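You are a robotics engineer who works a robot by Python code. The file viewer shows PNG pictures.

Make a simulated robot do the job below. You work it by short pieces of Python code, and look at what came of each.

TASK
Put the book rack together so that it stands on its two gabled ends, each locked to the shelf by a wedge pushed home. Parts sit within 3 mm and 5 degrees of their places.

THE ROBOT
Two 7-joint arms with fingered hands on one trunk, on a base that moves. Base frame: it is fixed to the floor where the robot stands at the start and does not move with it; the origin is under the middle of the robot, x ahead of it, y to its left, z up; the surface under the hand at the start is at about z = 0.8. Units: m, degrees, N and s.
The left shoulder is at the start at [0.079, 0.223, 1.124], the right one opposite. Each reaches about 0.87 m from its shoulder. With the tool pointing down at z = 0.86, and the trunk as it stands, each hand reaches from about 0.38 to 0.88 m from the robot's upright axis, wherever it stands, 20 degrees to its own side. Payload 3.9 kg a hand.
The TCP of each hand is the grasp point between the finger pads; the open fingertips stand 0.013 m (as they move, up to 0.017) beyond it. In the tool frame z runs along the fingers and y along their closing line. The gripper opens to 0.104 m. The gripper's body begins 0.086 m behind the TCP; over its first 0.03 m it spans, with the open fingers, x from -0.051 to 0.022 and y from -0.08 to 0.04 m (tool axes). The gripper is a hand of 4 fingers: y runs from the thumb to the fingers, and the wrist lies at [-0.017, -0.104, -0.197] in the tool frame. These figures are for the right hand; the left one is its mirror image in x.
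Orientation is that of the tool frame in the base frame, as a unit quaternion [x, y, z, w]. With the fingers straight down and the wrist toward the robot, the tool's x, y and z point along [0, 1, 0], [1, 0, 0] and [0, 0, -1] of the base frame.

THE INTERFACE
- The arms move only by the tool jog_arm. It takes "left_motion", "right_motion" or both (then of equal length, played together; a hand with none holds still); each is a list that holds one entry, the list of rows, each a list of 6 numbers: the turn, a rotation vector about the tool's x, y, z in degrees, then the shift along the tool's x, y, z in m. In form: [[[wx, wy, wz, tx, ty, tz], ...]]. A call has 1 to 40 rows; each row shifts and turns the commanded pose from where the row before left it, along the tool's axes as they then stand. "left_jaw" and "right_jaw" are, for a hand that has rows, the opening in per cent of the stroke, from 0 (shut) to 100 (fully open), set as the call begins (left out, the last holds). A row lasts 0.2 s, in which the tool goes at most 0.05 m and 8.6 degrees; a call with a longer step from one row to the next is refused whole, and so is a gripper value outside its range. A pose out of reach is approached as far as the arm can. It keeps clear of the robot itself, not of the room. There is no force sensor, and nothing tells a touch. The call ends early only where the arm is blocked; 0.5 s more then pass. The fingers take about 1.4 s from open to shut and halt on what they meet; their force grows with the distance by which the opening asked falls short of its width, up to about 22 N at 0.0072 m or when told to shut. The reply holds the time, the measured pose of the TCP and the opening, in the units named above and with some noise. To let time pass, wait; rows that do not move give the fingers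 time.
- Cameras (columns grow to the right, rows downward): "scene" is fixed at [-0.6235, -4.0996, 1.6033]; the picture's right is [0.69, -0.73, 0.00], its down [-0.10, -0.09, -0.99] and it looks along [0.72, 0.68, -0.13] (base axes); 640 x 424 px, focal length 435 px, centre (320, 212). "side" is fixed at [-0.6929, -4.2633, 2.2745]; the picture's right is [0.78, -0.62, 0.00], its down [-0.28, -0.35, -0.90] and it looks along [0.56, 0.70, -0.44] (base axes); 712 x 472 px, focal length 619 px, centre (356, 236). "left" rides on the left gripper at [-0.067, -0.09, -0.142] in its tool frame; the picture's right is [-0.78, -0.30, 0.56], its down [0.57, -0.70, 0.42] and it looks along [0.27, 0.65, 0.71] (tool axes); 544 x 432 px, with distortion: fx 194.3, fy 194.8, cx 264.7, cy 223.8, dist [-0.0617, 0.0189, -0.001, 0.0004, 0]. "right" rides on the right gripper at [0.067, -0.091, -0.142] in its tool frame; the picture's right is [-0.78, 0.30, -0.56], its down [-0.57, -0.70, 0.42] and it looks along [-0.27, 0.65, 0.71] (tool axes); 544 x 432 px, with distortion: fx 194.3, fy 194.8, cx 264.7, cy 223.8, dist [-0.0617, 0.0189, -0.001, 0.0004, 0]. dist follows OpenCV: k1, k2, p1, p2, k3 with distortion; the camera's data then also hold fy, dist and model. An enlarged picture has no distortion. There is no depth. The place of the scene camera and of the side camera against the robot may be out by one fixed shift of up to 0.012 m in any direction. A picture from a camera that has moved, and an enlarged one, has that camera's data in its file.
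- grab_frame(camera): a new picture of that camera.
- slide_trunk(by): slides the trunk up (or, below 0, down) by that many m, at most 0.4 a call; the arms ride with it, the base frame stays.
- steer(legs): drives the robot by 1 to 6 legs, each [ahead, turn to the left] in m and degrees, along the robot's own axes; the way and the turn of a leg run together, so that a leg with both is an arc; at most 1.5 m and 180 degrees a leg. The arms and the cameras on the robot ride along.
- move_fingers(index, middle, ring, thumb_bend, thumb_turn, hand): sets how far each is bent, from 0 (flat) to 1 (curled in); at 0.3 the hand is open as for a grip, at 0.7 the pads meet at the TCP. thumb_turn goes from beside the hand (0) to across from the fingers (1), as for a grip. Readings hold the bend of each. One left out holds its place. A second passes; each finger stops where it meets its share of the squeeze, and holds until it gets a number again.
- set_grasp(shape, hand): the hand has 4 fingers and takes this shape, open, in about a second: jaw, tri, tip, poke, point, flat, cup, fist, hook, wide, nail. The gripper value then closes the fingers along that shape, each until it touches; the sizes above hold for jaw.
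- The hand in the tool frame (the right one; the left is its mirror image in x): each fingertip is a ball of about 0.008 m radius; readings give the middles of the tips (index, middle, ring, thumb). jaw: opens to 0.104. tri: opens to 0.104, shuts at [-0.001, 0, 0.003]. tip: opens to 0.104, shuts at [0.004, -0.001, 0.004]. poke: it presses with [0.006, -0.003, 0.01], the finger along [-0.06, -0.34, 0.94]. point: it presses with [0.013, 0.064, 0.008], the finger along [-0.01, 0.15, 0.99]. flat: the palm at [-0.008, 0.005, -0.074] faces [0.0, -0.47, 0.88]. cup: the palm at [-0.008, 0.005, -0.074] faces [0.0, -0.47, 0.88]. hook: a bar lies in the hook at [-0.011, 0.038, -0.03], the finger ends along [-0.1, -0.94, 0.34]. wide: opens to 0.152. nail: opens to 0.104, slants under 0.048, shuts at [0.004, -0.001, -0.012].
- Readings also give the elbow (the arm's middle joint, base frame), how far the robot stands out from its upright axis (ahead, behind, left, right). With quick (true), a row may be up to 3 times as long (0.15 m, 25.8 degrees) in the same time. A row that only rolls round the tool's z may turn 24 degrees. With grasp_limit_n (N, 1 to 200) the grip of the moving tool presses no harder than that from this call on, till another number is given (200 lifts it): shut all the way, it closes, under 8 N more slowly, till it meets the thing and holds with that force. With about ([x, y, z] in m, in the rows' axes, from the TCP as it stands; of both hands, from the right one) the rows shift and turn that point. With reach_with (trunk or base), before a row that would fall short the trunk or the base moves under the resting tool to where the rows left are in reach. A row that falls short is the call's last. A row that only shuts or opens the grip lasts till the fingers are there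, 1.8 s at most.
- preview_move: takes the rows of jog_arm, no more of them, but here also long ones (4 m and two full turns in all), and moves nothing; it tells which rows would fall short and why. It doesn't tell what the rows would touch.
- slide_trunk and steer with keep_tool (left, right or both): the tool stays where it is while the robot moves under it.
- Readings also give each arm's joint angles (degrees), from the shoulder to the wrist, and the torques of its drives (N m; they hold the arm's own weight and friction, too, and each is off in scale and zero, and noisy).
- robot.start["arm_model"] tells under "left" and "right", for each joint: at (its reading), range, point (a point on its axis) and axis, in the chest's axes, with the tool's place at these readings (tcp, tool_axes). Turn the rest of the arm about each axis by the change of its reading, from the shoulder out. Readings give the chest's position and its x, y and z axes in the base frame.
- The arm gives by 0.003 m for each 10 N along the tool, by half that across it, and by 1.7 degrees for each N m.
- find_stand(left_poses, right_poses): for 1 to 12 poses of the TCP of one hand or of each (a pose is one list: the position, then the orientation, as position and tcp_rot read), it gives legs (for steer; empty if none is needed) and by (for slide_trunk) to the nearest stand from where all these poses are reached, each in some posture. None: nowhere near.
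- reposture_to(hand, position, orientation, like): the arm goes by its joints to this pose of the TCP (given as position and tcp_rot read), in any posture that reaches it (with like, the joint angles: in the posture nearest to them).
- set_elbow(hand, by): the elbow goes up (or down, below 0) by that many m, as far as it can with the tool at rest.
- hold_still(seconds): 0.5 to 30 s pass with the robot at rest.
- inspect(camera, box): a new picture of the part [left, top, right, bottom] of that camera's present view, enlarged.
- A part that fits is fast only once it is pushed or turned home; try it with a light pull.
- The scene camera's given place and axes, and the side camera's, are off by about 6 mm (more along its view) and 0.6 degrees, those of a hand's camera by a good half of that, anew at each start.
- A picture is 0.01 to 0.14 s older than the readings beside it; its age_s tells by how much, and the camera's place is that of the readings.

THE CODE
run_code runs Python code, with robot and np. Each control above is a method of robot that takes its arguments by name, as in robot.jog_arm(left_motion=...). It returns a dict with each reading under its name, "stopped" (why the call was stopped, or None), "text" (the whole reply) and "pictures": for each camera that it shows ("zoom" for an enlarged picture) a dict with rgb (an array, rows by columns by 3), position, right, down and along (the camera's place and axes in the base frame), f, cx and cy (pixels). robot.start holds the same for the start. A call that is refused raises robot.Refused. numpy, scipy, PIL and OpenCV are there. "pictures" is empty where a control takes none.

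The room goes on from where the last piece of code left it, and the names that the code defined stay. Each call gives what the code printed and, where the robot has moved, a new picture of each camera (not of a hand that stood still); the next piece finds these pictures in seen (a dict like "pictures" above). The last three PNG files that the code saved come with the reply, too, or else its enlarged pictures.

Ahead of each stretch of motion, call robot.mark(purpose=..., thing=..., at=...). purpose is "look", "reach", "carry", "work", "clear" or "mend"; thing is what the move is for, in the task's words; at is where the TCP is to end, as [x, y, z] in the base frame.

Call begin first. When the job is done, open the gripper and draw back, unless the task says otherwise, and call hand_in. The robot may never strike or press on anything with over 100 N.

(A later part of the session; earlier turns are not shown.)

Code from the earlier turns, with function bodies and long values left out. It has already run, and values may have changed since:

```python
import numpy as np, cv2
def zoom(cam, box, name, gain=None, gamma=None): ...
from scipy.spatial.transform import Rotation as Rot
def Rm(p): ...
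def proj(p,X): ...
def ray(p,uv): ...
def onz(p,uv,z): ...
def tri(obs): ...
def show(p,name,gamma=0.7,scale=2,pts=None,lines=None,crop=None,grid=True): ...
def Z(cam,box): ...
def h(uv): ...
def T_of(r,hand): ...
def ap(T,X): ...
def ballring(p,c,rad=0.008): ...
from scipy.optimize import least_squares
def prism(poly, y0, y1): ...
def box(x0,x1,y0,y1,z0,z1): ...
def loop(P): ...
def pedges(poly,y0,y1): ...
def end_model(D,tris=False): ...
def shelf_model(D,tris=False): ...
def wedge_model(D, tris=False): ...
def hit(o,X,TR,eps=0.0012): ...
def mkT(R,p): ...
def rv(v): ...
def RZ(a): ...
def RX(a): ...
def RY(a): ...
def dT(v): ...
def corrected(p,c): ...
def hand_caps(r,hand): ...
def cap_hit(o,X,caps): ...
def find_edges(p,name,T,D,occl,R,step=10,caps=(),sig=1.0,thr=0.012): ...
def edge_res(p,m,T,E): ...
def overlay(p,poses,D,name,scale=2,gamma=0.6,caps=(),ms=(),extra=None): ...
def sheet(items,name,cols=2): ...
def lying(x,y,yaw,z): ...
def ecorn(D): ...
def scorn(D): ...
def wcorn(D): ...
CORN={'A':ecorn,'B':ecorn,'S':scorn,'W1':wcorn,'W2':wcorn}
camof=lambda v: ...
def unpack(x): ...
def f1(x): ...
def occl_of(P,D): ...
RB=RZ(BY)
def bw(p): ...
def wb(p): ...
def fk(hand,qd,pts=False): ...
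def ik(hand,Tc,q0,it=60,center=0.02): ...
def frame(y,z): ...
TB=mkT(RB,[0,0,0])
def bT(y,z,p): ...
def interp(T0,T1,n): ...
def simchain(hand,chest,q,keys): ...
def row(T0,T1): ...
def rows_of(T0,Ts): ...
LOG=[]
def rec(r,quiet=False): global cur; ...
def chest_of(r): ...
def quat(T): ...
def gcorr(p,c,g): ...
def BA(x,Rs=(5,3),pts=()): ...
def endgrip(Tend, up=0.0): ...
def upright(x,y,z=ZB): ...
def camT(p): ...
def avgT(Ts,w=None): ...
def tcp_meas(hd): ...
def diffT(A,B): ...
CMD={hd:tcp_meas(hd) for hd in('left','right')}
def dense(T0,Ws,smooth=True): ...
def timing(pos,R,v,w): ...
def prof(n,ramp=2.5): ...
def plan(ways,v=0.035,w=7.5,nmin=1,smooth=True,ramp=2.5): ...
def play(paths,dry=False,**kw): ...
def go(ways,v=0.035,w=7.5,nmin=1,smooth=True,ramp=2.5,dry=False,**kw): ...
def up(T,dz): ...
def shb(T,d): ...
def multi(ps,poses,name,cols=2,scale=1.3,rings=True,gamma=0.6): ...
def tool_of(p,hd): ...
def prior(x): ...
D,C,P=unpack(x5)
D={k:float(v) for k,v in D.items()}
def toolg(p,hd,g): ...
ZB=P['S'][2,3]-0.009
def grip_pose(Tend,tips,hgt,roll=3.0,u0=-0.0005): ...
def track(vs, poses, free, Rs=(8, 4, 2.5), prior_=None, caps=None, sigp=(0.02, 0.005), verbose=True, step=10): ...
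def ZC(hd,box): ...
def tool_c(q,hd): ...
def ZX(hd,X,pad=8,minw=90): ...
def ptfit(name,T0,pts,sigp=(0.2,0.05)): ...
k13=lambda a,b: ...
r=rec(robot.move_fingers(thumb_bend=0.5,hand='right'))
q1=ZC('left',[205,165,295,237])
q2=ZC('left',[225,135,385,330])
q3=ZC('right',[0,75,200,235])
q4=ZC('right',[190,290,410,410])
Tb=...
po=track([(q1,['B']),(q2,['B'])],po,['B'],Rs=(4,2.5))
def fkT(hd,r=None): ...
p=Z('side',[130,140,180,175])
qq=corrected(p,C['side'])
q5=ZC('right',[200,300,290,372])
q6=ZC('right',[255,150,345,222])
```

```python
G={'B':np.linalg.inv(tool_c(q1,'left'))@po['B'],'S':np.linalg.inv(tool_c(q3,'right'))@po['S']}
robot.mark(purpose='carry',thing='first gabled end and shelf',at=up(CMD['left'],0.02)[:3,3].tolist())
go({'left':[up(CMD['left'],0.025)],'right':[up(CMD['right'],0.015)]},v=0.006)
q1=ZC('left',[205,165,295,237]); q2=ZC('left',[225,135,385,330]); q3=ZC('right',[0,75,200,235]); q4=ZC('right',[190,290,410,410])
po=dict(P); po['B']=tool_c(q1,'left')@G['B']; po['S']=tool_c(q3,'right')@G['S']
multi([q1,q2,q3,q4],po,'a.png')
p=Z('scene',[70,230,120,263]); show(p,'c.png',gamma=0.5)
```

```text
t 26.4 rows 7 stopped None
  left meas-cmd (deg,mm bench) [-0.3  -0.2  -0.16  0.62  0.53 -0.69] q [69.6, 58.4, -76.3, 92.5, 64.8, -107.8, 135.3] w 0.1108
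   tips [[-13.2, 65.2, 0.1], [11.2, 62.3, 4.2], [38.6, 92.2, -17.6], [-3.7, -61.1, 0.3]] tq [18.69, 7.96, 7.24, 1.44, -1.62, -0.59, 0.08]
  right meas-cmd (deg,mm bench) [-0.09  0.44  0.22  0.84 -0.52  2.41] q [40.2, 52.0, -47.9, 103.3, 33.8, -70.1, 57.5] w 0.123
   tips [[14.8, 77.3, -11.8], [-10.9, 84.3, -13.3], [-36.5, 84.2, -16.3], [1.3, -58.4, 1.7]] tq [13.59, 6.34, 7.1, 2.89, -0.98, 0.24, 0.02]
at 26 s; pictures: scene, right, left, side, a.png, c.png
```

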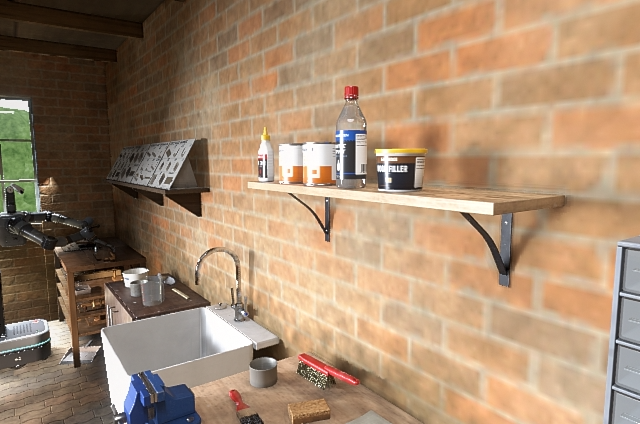

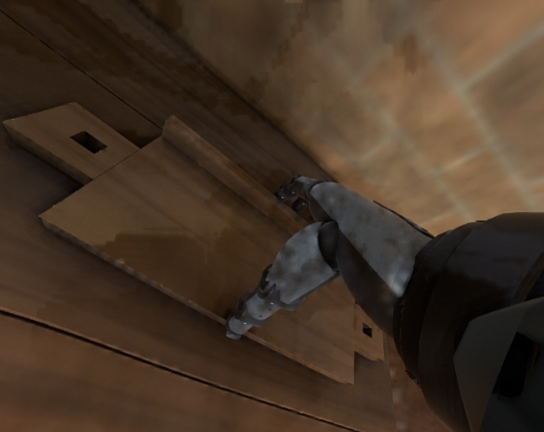

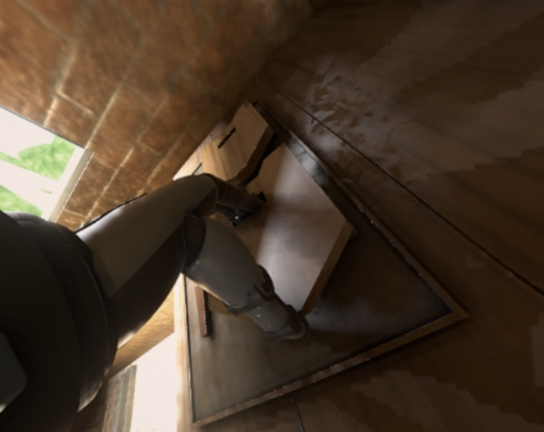

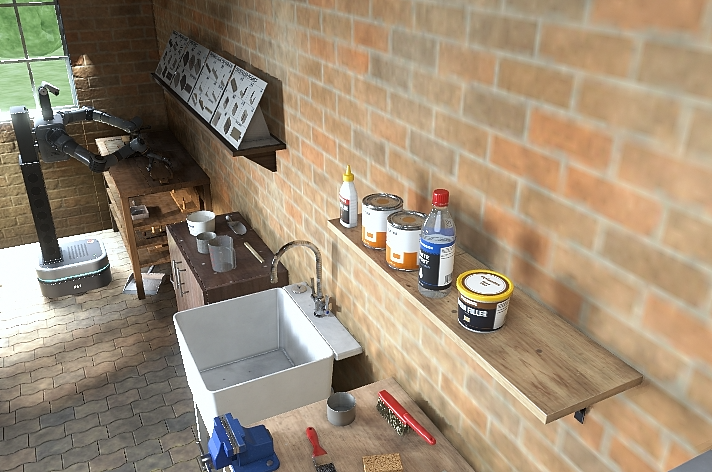

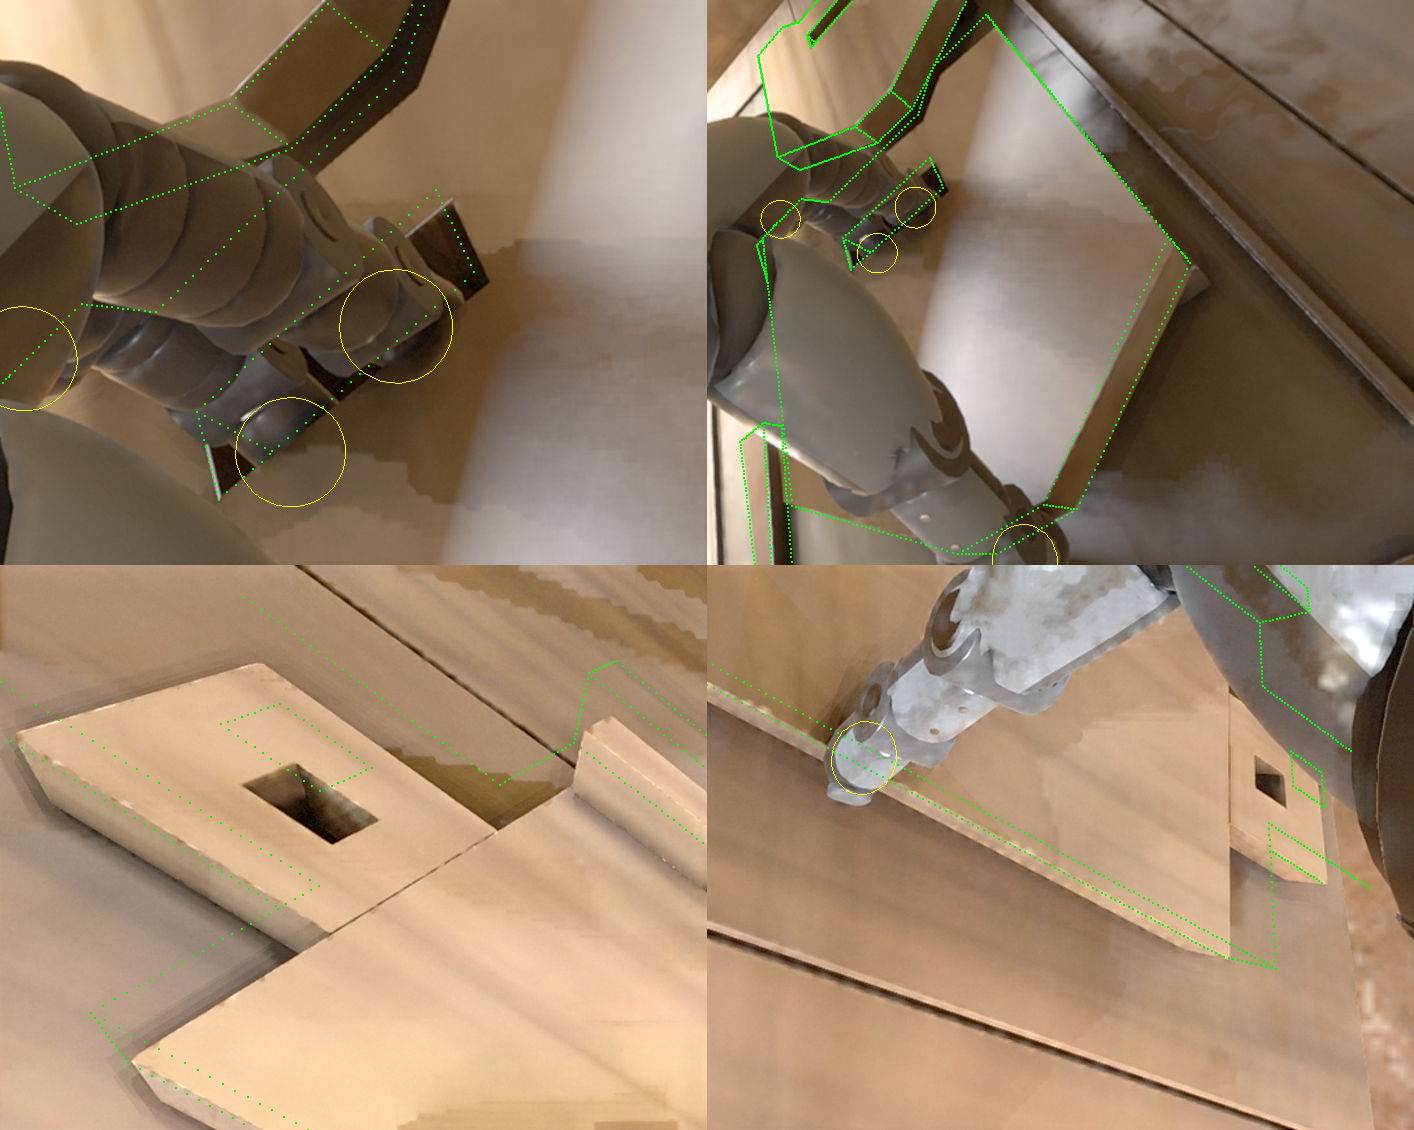

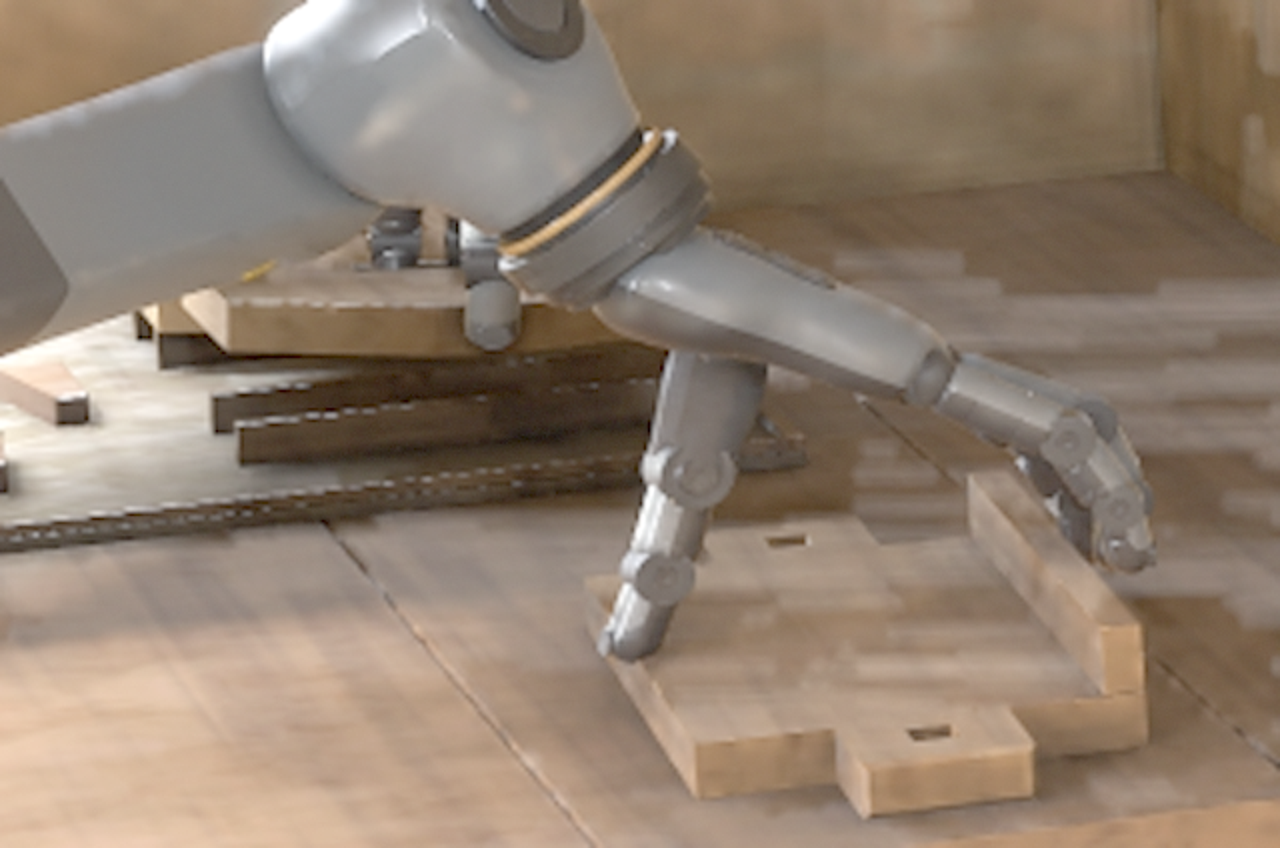

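```python
po['S']=P['S'].copy()
po=track([(q3,['S']),(q4,['S'])],po,['S'],Rs=(10,5,2.5)); PS=po['S']
Tb=ptfit('B',po['B'],[(q1,'m_ff',k13(452,198)),(q1,'m_ft',k13(490,283)),(q1,'m_nt',k13(220,501)),(q1,'notch_f',k13(417,90)),(q2,'sh_f',k13(471,250)),(q2,'top_f',k13(345,508))])
po['B']=Tb; po=track([(q1,['B']),(q2,['B'])],po,['B'],Rs=(5,2.5))
G['B']=np.linalg.inv(tool_c(q1,'left'))@po['B']
print('L tips in B',ap(np.linalg.inv(G['B']),cur['left_fingertips'])*1000, np.round(row(P['B'],po['B']),4))
multi([q1,q2],po,'a.png')
def flat(T,z):  # keep only x,y,yaw
    return mkT(RZ(np.degrees(np.arctan2(T[1,0],T[0,0]))),[T[0,3],T[1,3],z])
PS=flat(PS,P['S'][2,3])
TgS=PS@mkT(RY(5)@frame([1,0,0],[0,0,-1]),[0.0593,0.085,0.0225])
print(ap(np.linalg.inv(PS)@TgS,[[0,-0.014,0.003],[0,0.013,0.004]]))
robot.mark(purpose='mend',thing='shelf',at=TgS[:3,3].tolist())
go({'right':[shb(CMD['right'],[0.005,0.01,0.04])]},v=0.02,ramp=1.5,right_jaw=90)
go({'right':[up(TgS,0.035)]},v=0.03,nmin=6,right_jaw=27)
print(cur['right_shape'])
```

```text
track n 172 inl 148 med 0.25
   S moved [ 0.05  0.14  0.05  0.79 -0.01  0.37] sd [0.03 0.08 0.02 0.03 0.07 0.06]
ptfit [ 0.1   0.16 -3.89 -0.61 -1.25  0.41] rms 1.53
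track n 97 inl 93 med 0.25
   B moved [-0.79 -0.17  0.37  0.09 -1.48 -1.04] sd [0.1  0.08 0.19 0.13 0.11 0.17]
L tips in B [[ 11.7808   6.3513  55.6475]
 [-12.7014   2.8568  58.6454]
 [-39.7067  26.1248  29.5021]
 [  3.2176   3.344  181.9788]] [-1.8996 -0.5007 -3.2776  0.0004  0.0192 -0.0019]
[[0.0451 0.085  0.0207]
 [0.0719 0.085  0.0174]]
t 27.6 rows 4 stopped None
  right meas-cmd (deg,mm bench) [-0.18  0.17  0.14  0.46 -0.76 -0.7 ] q [43.5, 51.8, -46.1, 104.6, 36.4, -74.4, 56.9] w 0.1446
   tips [[15.4, 81.9, -15.0], [-10.9, 84.3, -13.3], [-36.5, 84.2, -16.3], [-0.3, -77.5, -8.0]] tq [15.55, 5.94, 8.62, 3.03, -1.17, 0.41, 0.04]
t 29.5 rows 6 stopped None
  right meas-cmd (deg,mm bench) [-0.14  0.03 -0.03  0.73 -1.06  0.02] q [58.6, 34.6, -51.2, 79.2, 40.6, -75.5, 52.2] w 0.0936
   tips [[9.5, 31.9, 4.0], [-11.0, 34.8, 4.2], [-32.4, 30.1, 0.1], [-0.4, -73.8, -5.1]] tq [19.06, 4.67, 7.73, 3.42, -1.23, 0.44, 0.12]
wide
at 30 s; pictures: scene, right, side, a.png
```

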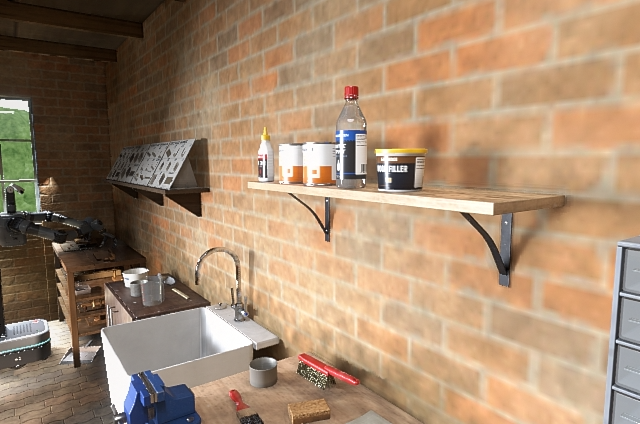

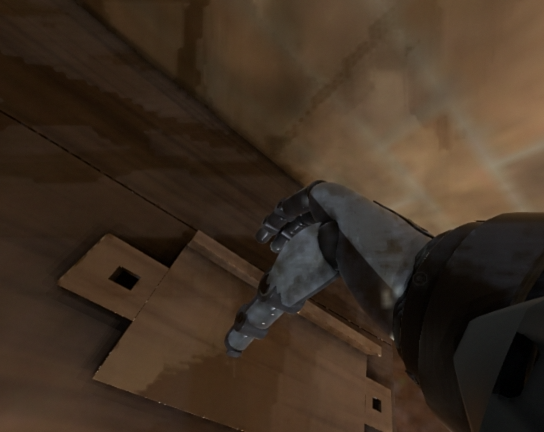

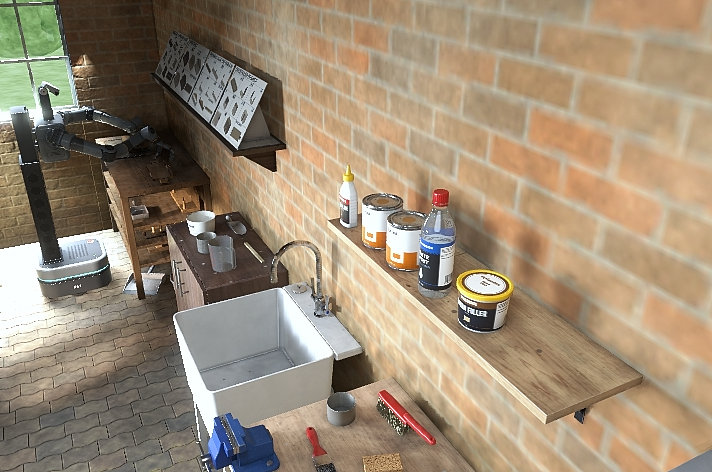

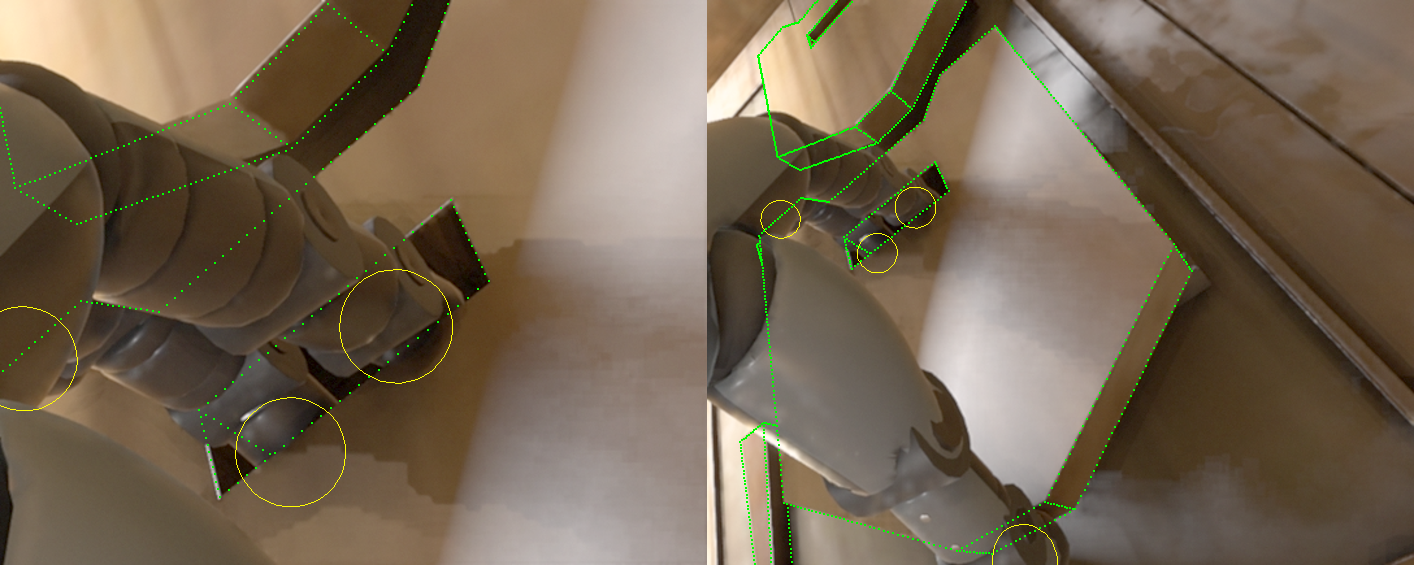

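```python
r=rec(robot.set_grasp(shape='jaw',hand='right'),True); print(r['right_fingertips'],r['right_bend'],r['right_gripper_width'])
go({'right':[TgS]},v=0.01,nmin=6,right_jaw=40)
q3=ZC('right',[0,120,230,400]); q4=ZC('right',[210,180,340,330])
po=dict(S=PS); po=track([(q3,['S']),(q4,['S'])],po,['S'],Rs=(8,4,2.5))
print('R tips in S',ap(np.linalg.inv(po['S'])@tool_c(q3,'right'),cur['right_fingertips'])*1000)
multi([q3,q4],po,'a.png')
p=Z('scene',[75,228,125,261]); show(p,'c.png',gamma=0.5)
```

```text
[[0.0118, 0.0566, 0.0039], [-0.011, 0.0574, 0.0039], [-0.0346, 0.0571, 0.0006], [0.0, -0.0589, 0.0014]] [0.32, 0.32, 0.32, 0.3, 0.98] 0.1028
t 34.0 rows 6 stopped None
  right meas-cmd (deg,mm bench) [-0.11  0.    0.01  0.63 -0.62 -0.78] q [57.0, 33.8, -53.9, 77.2, 39.1, -71.4, 53.4] w 0.0413
   tips [[9.0, 29.6, 3.5], [-11.0, 28.0, 4.1], [-31.8, 29.5, 0.4], [-0.4, -30.5, 2.9]] tq [18.56, 4.67, 7.26, 3.7, -1.17, 0.3, 0.06]
track n 174 inl 148 med 0.31
   S moved [-0.1   0.06 -0.03 -2.06  0.14  0.13] sd [0.1  0.26 0.04 0.14 0.04 0.29]
R tips in S [[90.5682 93.073  15.6362]
 [88.9486 73.0713 15.1546]
 [90.7916 52.2697 18.687 ]
 [30.7595 83.5871 21.4387]]
at 34 s; pictures: scene, right, side, a.png, c.png
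```

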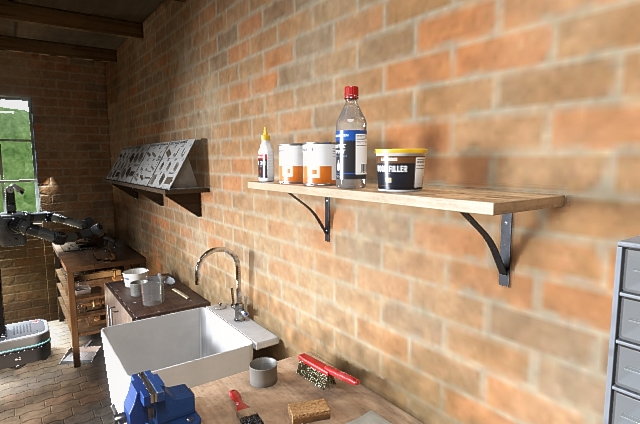

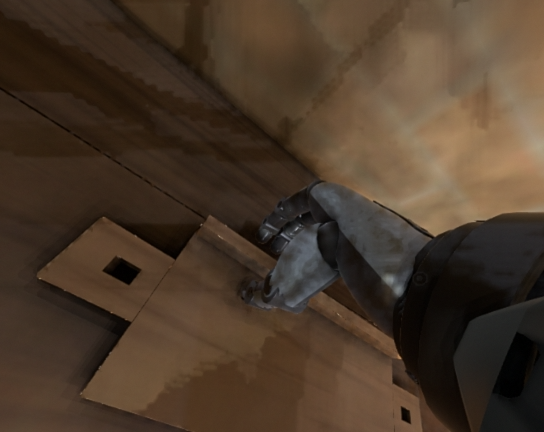

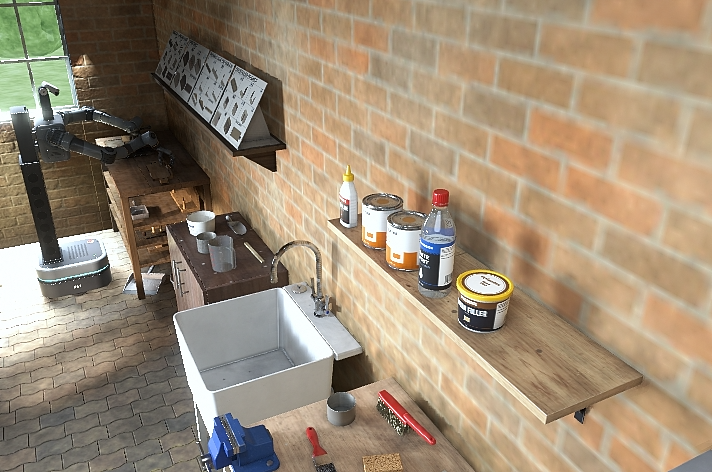

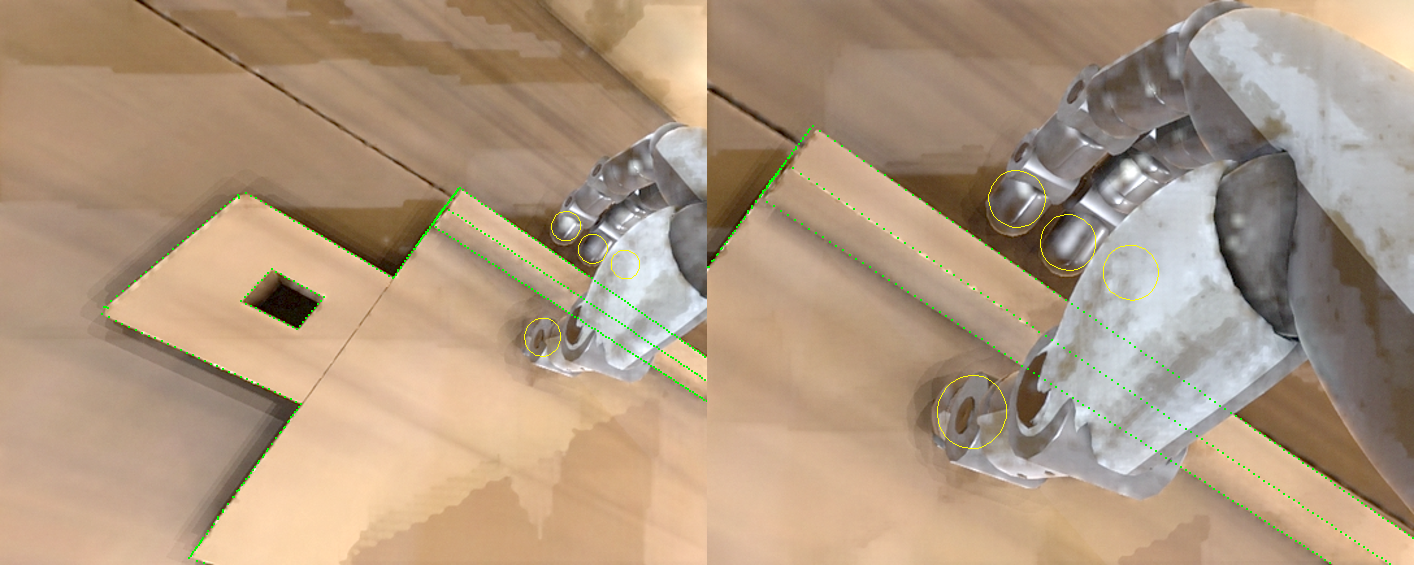

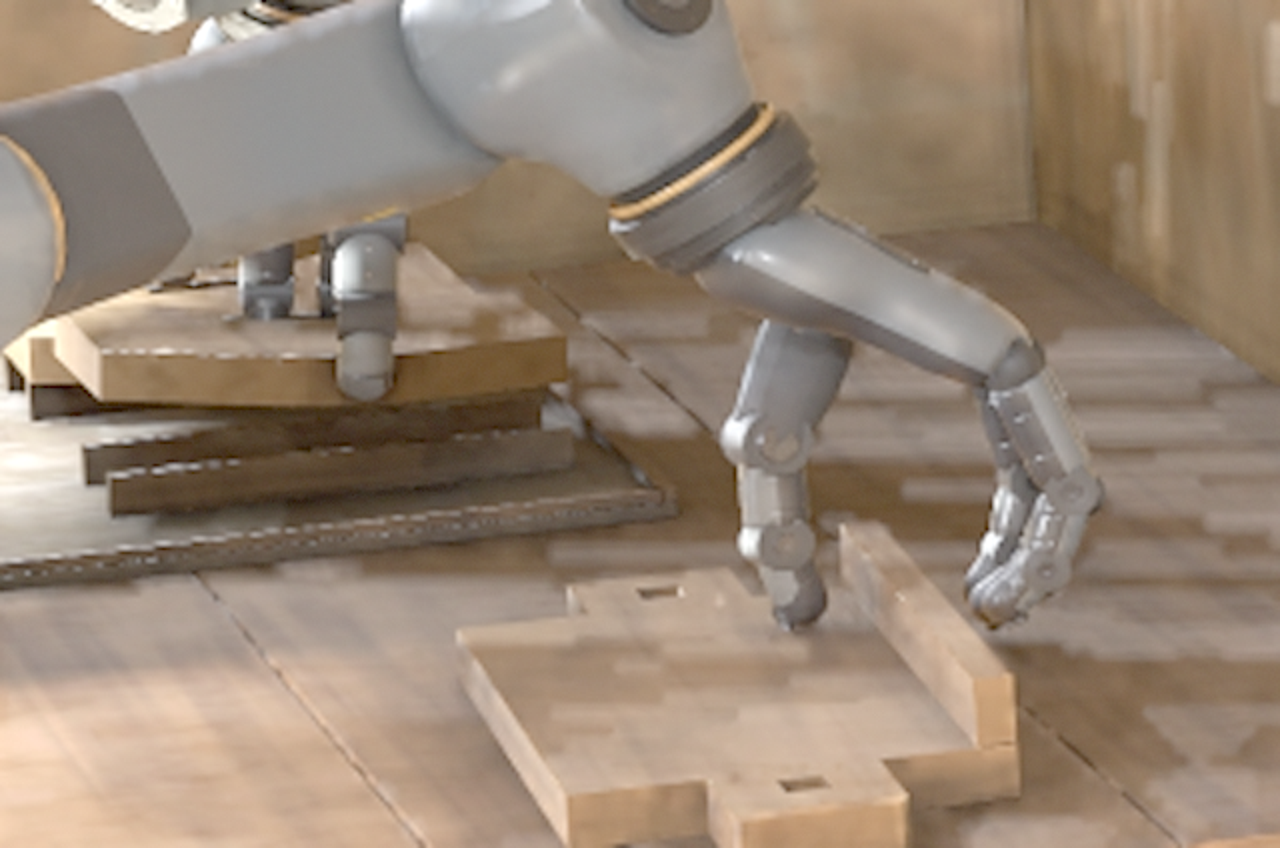

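```python
robot.mark(purpose='reach',thing='shelf',at=CMD['right'][:3,3].tolist())
play({'right':[CMD['right']]},right_jaw=0)
def views_R(): return [ZC('right',[0,120,230,400]),ZC('right',[150,150,400,432])]
vs=views_R(); po=track([(q,['S']) for q in vs],{'S':PS},['S'],Rs=(10,5,2.5))
G['S']=np.linalg.inv(tool_c(vs[0],'right'))@po['S']
print('R tips in S',ap(np.linalg.inv(G['S']),cur['right_fingertips'])*1000)
def about(p,R): p=np.array(p,float); return mkT(R,p-R@p)
FAR=np.array([0,-0.2102,-0.009])
def tilt(Tflat,th): return Tflat@about(FAR,RX(th))
Gc=np.linalg.inv(CMD['right'])@PS
T1=tilt(PS,6.1)@np.linalg.inv(Gc)
robot.mark(purpose='carry',thing='shelf and first gabled end',at=T1[:3,3].tolist())
go({'right':[T1],'left':[up(CMD['left'],0.03)]},v=0.008)
vs=views_R(); po={'S':tool_c(vs[0],'right')@G['S']}
multi(vs,po,'a.png')
p=Z('scene',[75,228,125,268]); show(p,'c.png',gamma=0.5)
```

```text
t 35.9 rows 1 stopped None
  right meas-cmd (deg,mm bench) [-0.1   0.03  0.09  0.71 -0.54  0.14] q [57.0, 33.9, -53.8, 77.3, 39.3, -71.5, 53.3] w 0.0056
   tips [[7.6, 10.0, 4.2], [-10.6, 9.6, 4.3], [-30.5, 10.5, 1.0], [0.4, -14.6, 2.3]] tq [16.76, 4.92, 6.84, 3.12, -0.89, 0.17, 0.11]
track n 205 inl 182 med 0.26
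   S moved [-0.05 -0.17 -0.06 -1.72  1.77  0.12] sd [0.04 0.22 0.02 0.06 0.04 0.11]
R tips in S [[71.1444 91.4542 17.8926]
 [70.7739 73.2534 17.8269]
 [72.013  53.3554 21.0275]
 [46.8367 84.2041 22.0378]]
t 38.0 rows 7 stopped None
  right meas-cmd (deg,mm bench) [-0.42  0.05  0.34  1.08 -1.82 -1.7 ] q [56.2, 37.5, -48.9, 81.7, 44.1, -71.6, 52.1] w 0.0032
   tips [[7.5, 8.8, 4.3], [-10.6, 9.6, 4.3], [-29.4, 9.1, -0.2], [-0.7, -13.7, 2.4]] tq [21.11, 5.55, 9.97, 4.79, -1.37, 0.88, 0.21]
  left meas-cmd (deg,mm bench) [ 0.1  -0.1  -0.12  2.68  1.47  0.84] q [79.2, 61.5, -83.9, 94.3, 72.2, -106.7, 135.8] w 0.1103
   tips [[-13.2, 65.2, 0.1], [11.2, 62.3, 4.2], [38.6, 92.2, -17.6], [-3.7, -61.1, 0.3]] tq [19.37, 7.4, 7.12, 0.11, -1.71, -0.58, 0.17]
at 38 s; pictures: scene, right, left, side, a.png, c.png
```

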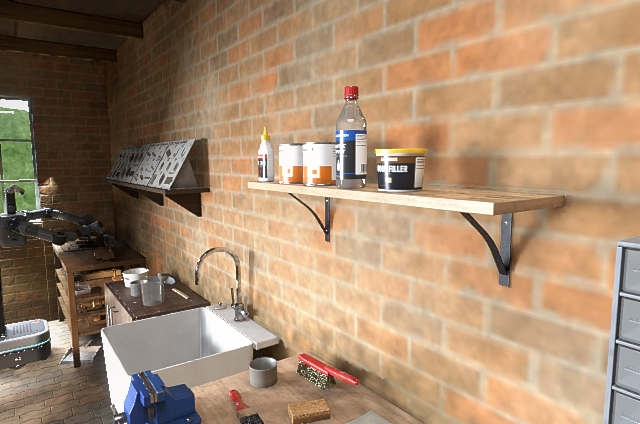

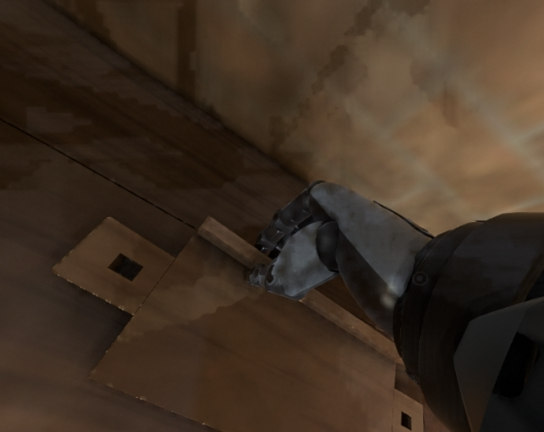

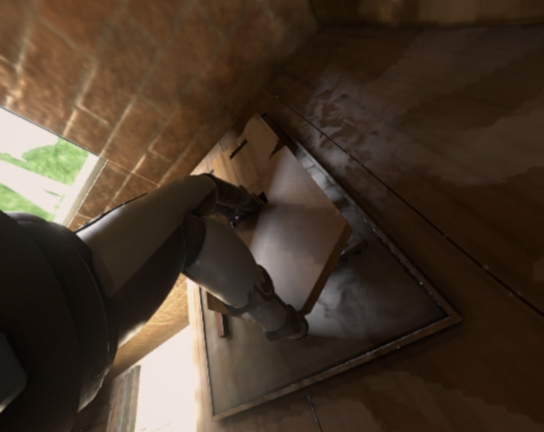

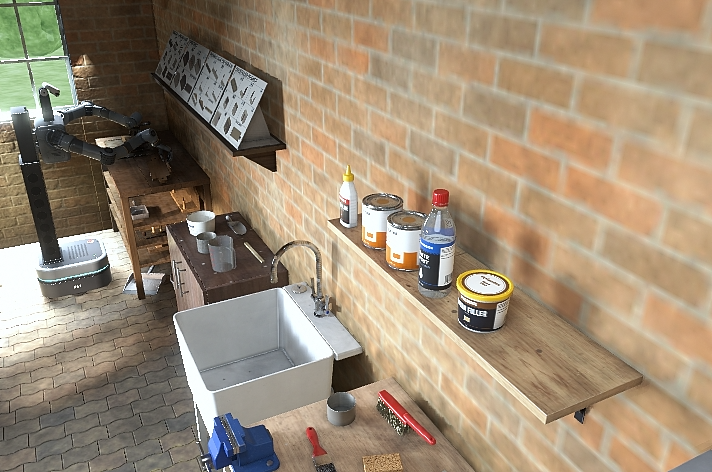

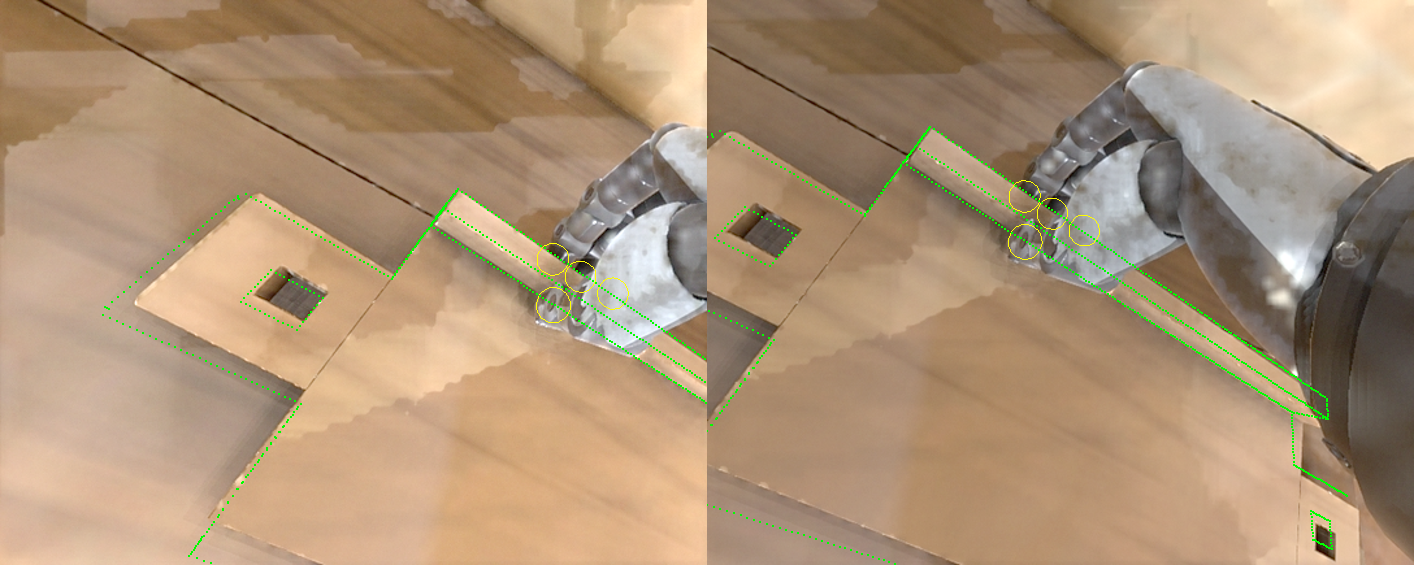

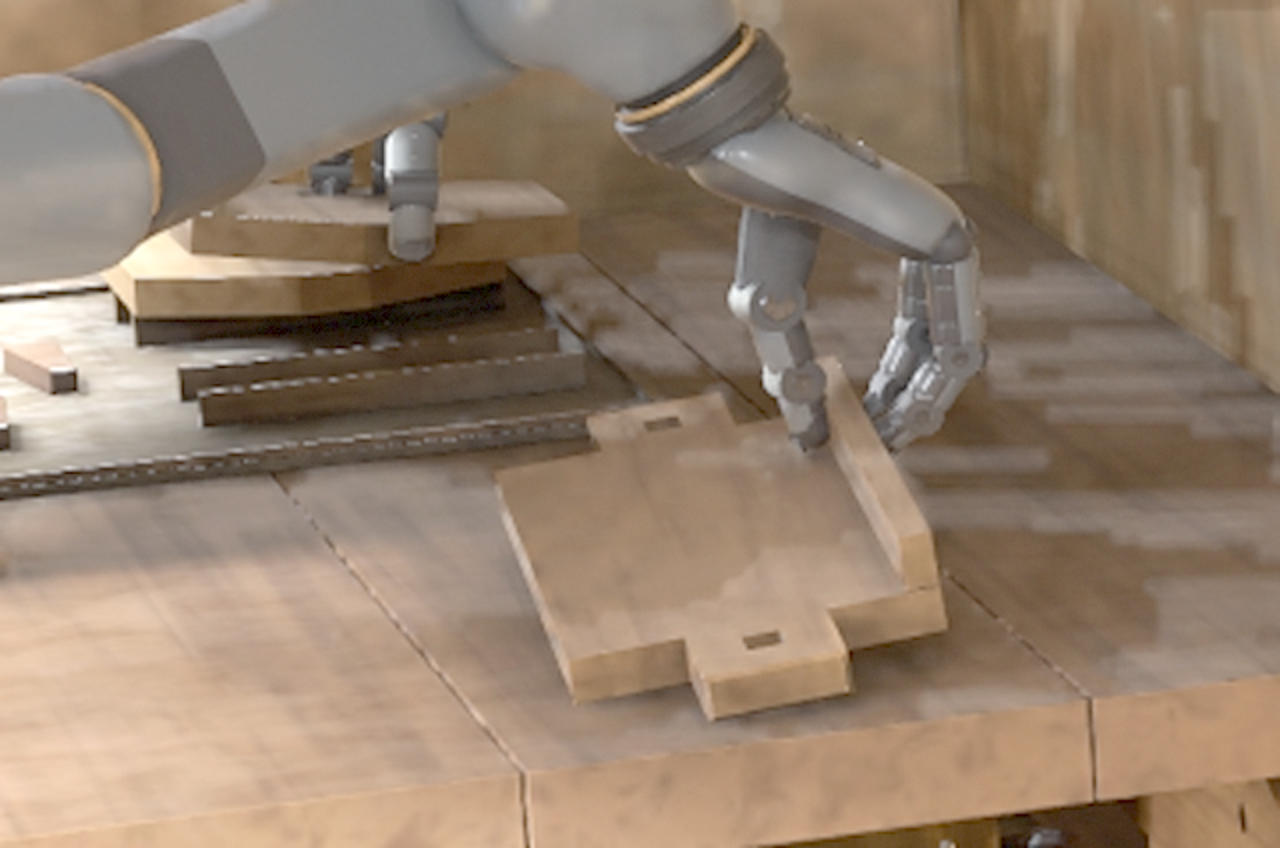

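```python
def desc(T):
    e=Rot.from_matrix(RB.T@T[:3,:3]).as_euler('ZXY',degrees=True); return 'yaw %.2f tiltX %.2f rollY %.2f pos(b) %s'%(*e,np.round(wb(T[:3,3])*1000,1))
T0=po['S']@about([0.06,0.08,0.02],RY(-6))
T0=ptfit('S',T0,[(vs[0],'Lh1n',k13(254,296)),(vs[0],'Lh1f',k13(284,265)),(vs[0],'Lh0f',k13(330,292)),(vs[0],'Lh0n',k13(303,321)),(vs[0],'Lsn',k13(305,391)),(vs[0],'Lsf',k13(395,275)),(vs[0],'Lc',k13(211,518)),(vs[0],'Lltf',k13(458,190)),(vs[1],'Rsf',k13(594,472)),(vs[1],'Rh1n',k13(628,563))])
po=track([(q,['S']) for q in vs],{'S':T0},['S'],Rs=(6,4,2.5))
print(desc(po['S'])); print(desc(PS))
def lowpts(T):
    X=ap(T,[[-0.065,-0.15,-0.009],[-0.025,-0.2102,-0.009],[0.025,-0.2102,-0.009],[0,0.212,0]]); return np.round((X[:,2]-ZB)*1000,1)
print('front corner, tip front, tip back, left tip centre heights',lowpts(po['S']))
G['S']=np.linalg.inv(tool_c(vs[0],'right'))@po['S']
print('R tips in S',ap(np.linalg.inv(G['S']),cur['right_fingertips'])*1000)
multi(vs,po,'a.png')
```

```text
ptfit [-2.2  -0.37 -1.2  -1.1   0.47  2.07] rms 0.95
track n 190 inl 171 med 0.16
   S moved [ 0.11  0.52 -0.08 -0.47  0.09  0.49] sd [0.05 0.2  0.02 0.05 0.06 0.1 ]
yaw -3.68 tiltX 3.79 rollY -5.96 pos(b) [ 759.  -174.6  823.7]
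yaw -2.37 tiltX 0.00 rollY 0.00 pos(b) [ 759.5 -171.9  806.6]
front corner, tip front, tip back, left tip centre heights [ 0.5  0.6  5.8 40.1]
R tips in S [[69.1408 91.763  17.8114]
 [70.3693 73.7055 16.9947]
 [71.2086 54.7678 20.8152]
 [47.6388 82.8115 23.6964]]
at 38 s; pictures: a.png
```

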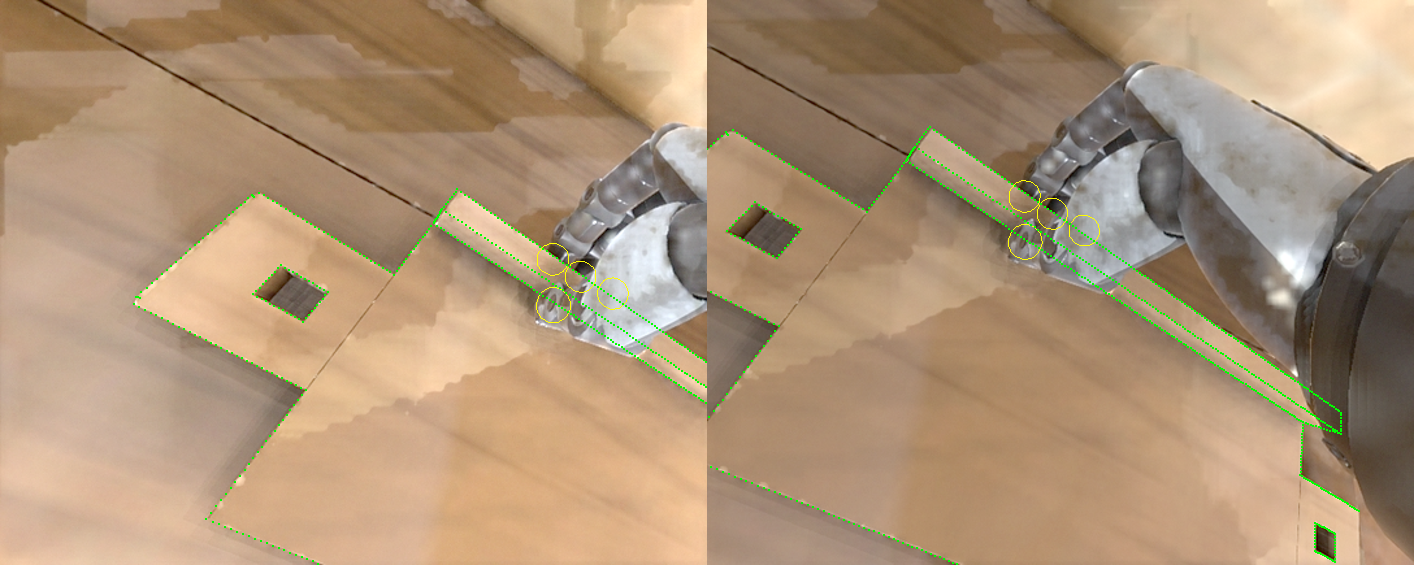

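```python
cx,cy=0.69,-0.02; PHI=6.6
def Bpose(x,y,z=0.0,phi=PHI,yaw=0.0): return TB@mkT(RZ(yaw),[x,y,ZB+z])@about([0,-0.009,0],RX(phi))
def wabout(T,p,axis,ang):
    a=np.array(axis,float); return about(p,rv(a/np.linalg.norm(a)*np.radians(ang)))@T
TLh=Bpose(cx,cy+0.159+0.012,0.015)@np.linalg.inv(G['B'])
mid=interp(CMD['left'],TLh,2)[0]; mid[2,3]=0.96
pc=ap(CMD['right'],[0,-0.004,0.003])
TR1=up(wabout(CMD['right'],pc,tilt(PS,6.1)[:3,1],12),0.003)
pa=plan({'left':[mid,TLh],'right':[TR1]},v=0.025,w=6.5)
Ec=end_model(D).reshape(-1,3); print([round(ap(T@G['B'],Ec)[:,2].min(),3) for T in pa['left']])
robot.mark(purpose='carry',thing='first gabled end',at=TLh[:3,3].tolist())
play(pa)
def fitS(init=None,Rs=(10,5,2.5),others={}):
    global vsR
    vsR=views_R(); T0=tool_c(vsR[0],'right')@G['S'] if init is None else init
    best=None
    for ro in (0,-3,-6,3):
        T=track([(q,['S']) for q in vsR],dict(others,S=T0@about([0.06,0.08,0.02],RY(ro))),['S'],Rs=Rs,verbose=False,sigp=(0.05,0.01))['S']
        oc=occl_of(dict(others,S=T),D); n=0
        for q in vsR:
            m=find_edges(q,'S',T,D,oc,2.5,caps=hand_caps(cur,'right'))
            if m is not None: n+=(np.abs(edge_res(q,m,T,shelf_model(D))/m['w'])<0.7).sum()
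        if best is None or n>best[0]: best=(n,T)
    T=best[1]; G['S']=np.linalg.inv(tool_c(vsR[0],'right'))@T
    print('S inl',best[0],desc(T),'heights',lowpts(T)); print('R tips in S',np.round(ap(np.linalg.inv(G['S']),cur['right_fingertips'])*1000,1).tolist())
    return T
TS=fitS()
q1=ZC('left',[205,165,295,237]); q2=ZC('left',[225,135,385,330])
po=track([(q1,['B']),(q2,['B'])],{'B':tool_c(q1,'left')@G['B']},['B'],Rs=(8,4,2.5)); print(desc(po['B']))
po['S']=TS; multi(vsR+[q1,q2],po,'a.png')
p=Z('scene',[65,222,125,268]); show(p,'c.png',gamma=0.5)
```

```text
[np.float64(0.868), np.float64(0.871), np.float64(0.875), np.float64(0.877), np.float64(0.877), np.float64(0.875), np.float64(0.87), np.float64(0.861), np.float64(0.854), np.float64(0.846), np.float64(0.839), np.float64(0.83), np.float64(0.821), np.float64(0.815), np.float64(0.813)]
t 42.0 rows 15 stopped None
  left meas-cmd (deg,mm bench) [ 0.11 -0.37  0.26  0.11 -0.16 -0.05] q [54.4, 69.9, -50.6, 99.7, 122.2, -65.9, 120.1] w 0.1093
   tips [[-13.2, 65.2, 0.1], [11.2, 63.5, 3.4], [38.6, 92.2, -17.6], [-4.7, -59.2, 0.0]] tq [17.12, 9.57, 9.08, 2.72, 0.15, 0.89, -0.14]
  right meas-cmd (deg,mm bench) [-0.24 -0.63  0.15  0.   -1.57 -1.18] q [62.9, 32.3, -48.0, 68.0, 55.2, -77.9, 43.4] w 0.0028
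   tips [[7.5, 8.8, 4.3], [-11.2, 9.7, 4.2], [-29.4, 9.1, -0.2], [-0.7, -13.7, 2.4]] tq [21.96, 5.98, 8.17, 4.13, -1.02, 0.37, 0.06]
S inl 150 yaw -3.74 tiltX 4.32 rollY -0.64 pos(b) [ 753.6 -174.   835.9] heights [17.2 13.1 13.7 54.2]
R tips in S [[70.3, 92.1, 12.5], [71.7, 73.4, 11.8], [72.9, 55.2, 15.7], [49.6, 83.1, 20.7]]
track n 92 inl 68 med 0.63
   B moved [ 0.44 -0.18 -6.54 -0.7   1.83 -0.12] sd [0.15 0.15 0.27 0.22 0.16 0.21]
yaw -6.26 tiltX 7.14 rollY 0.21 pos(b) [691.  152.8 813.3]
at 42 s; pictures: scene, right, left, side, a.png, c.png
```

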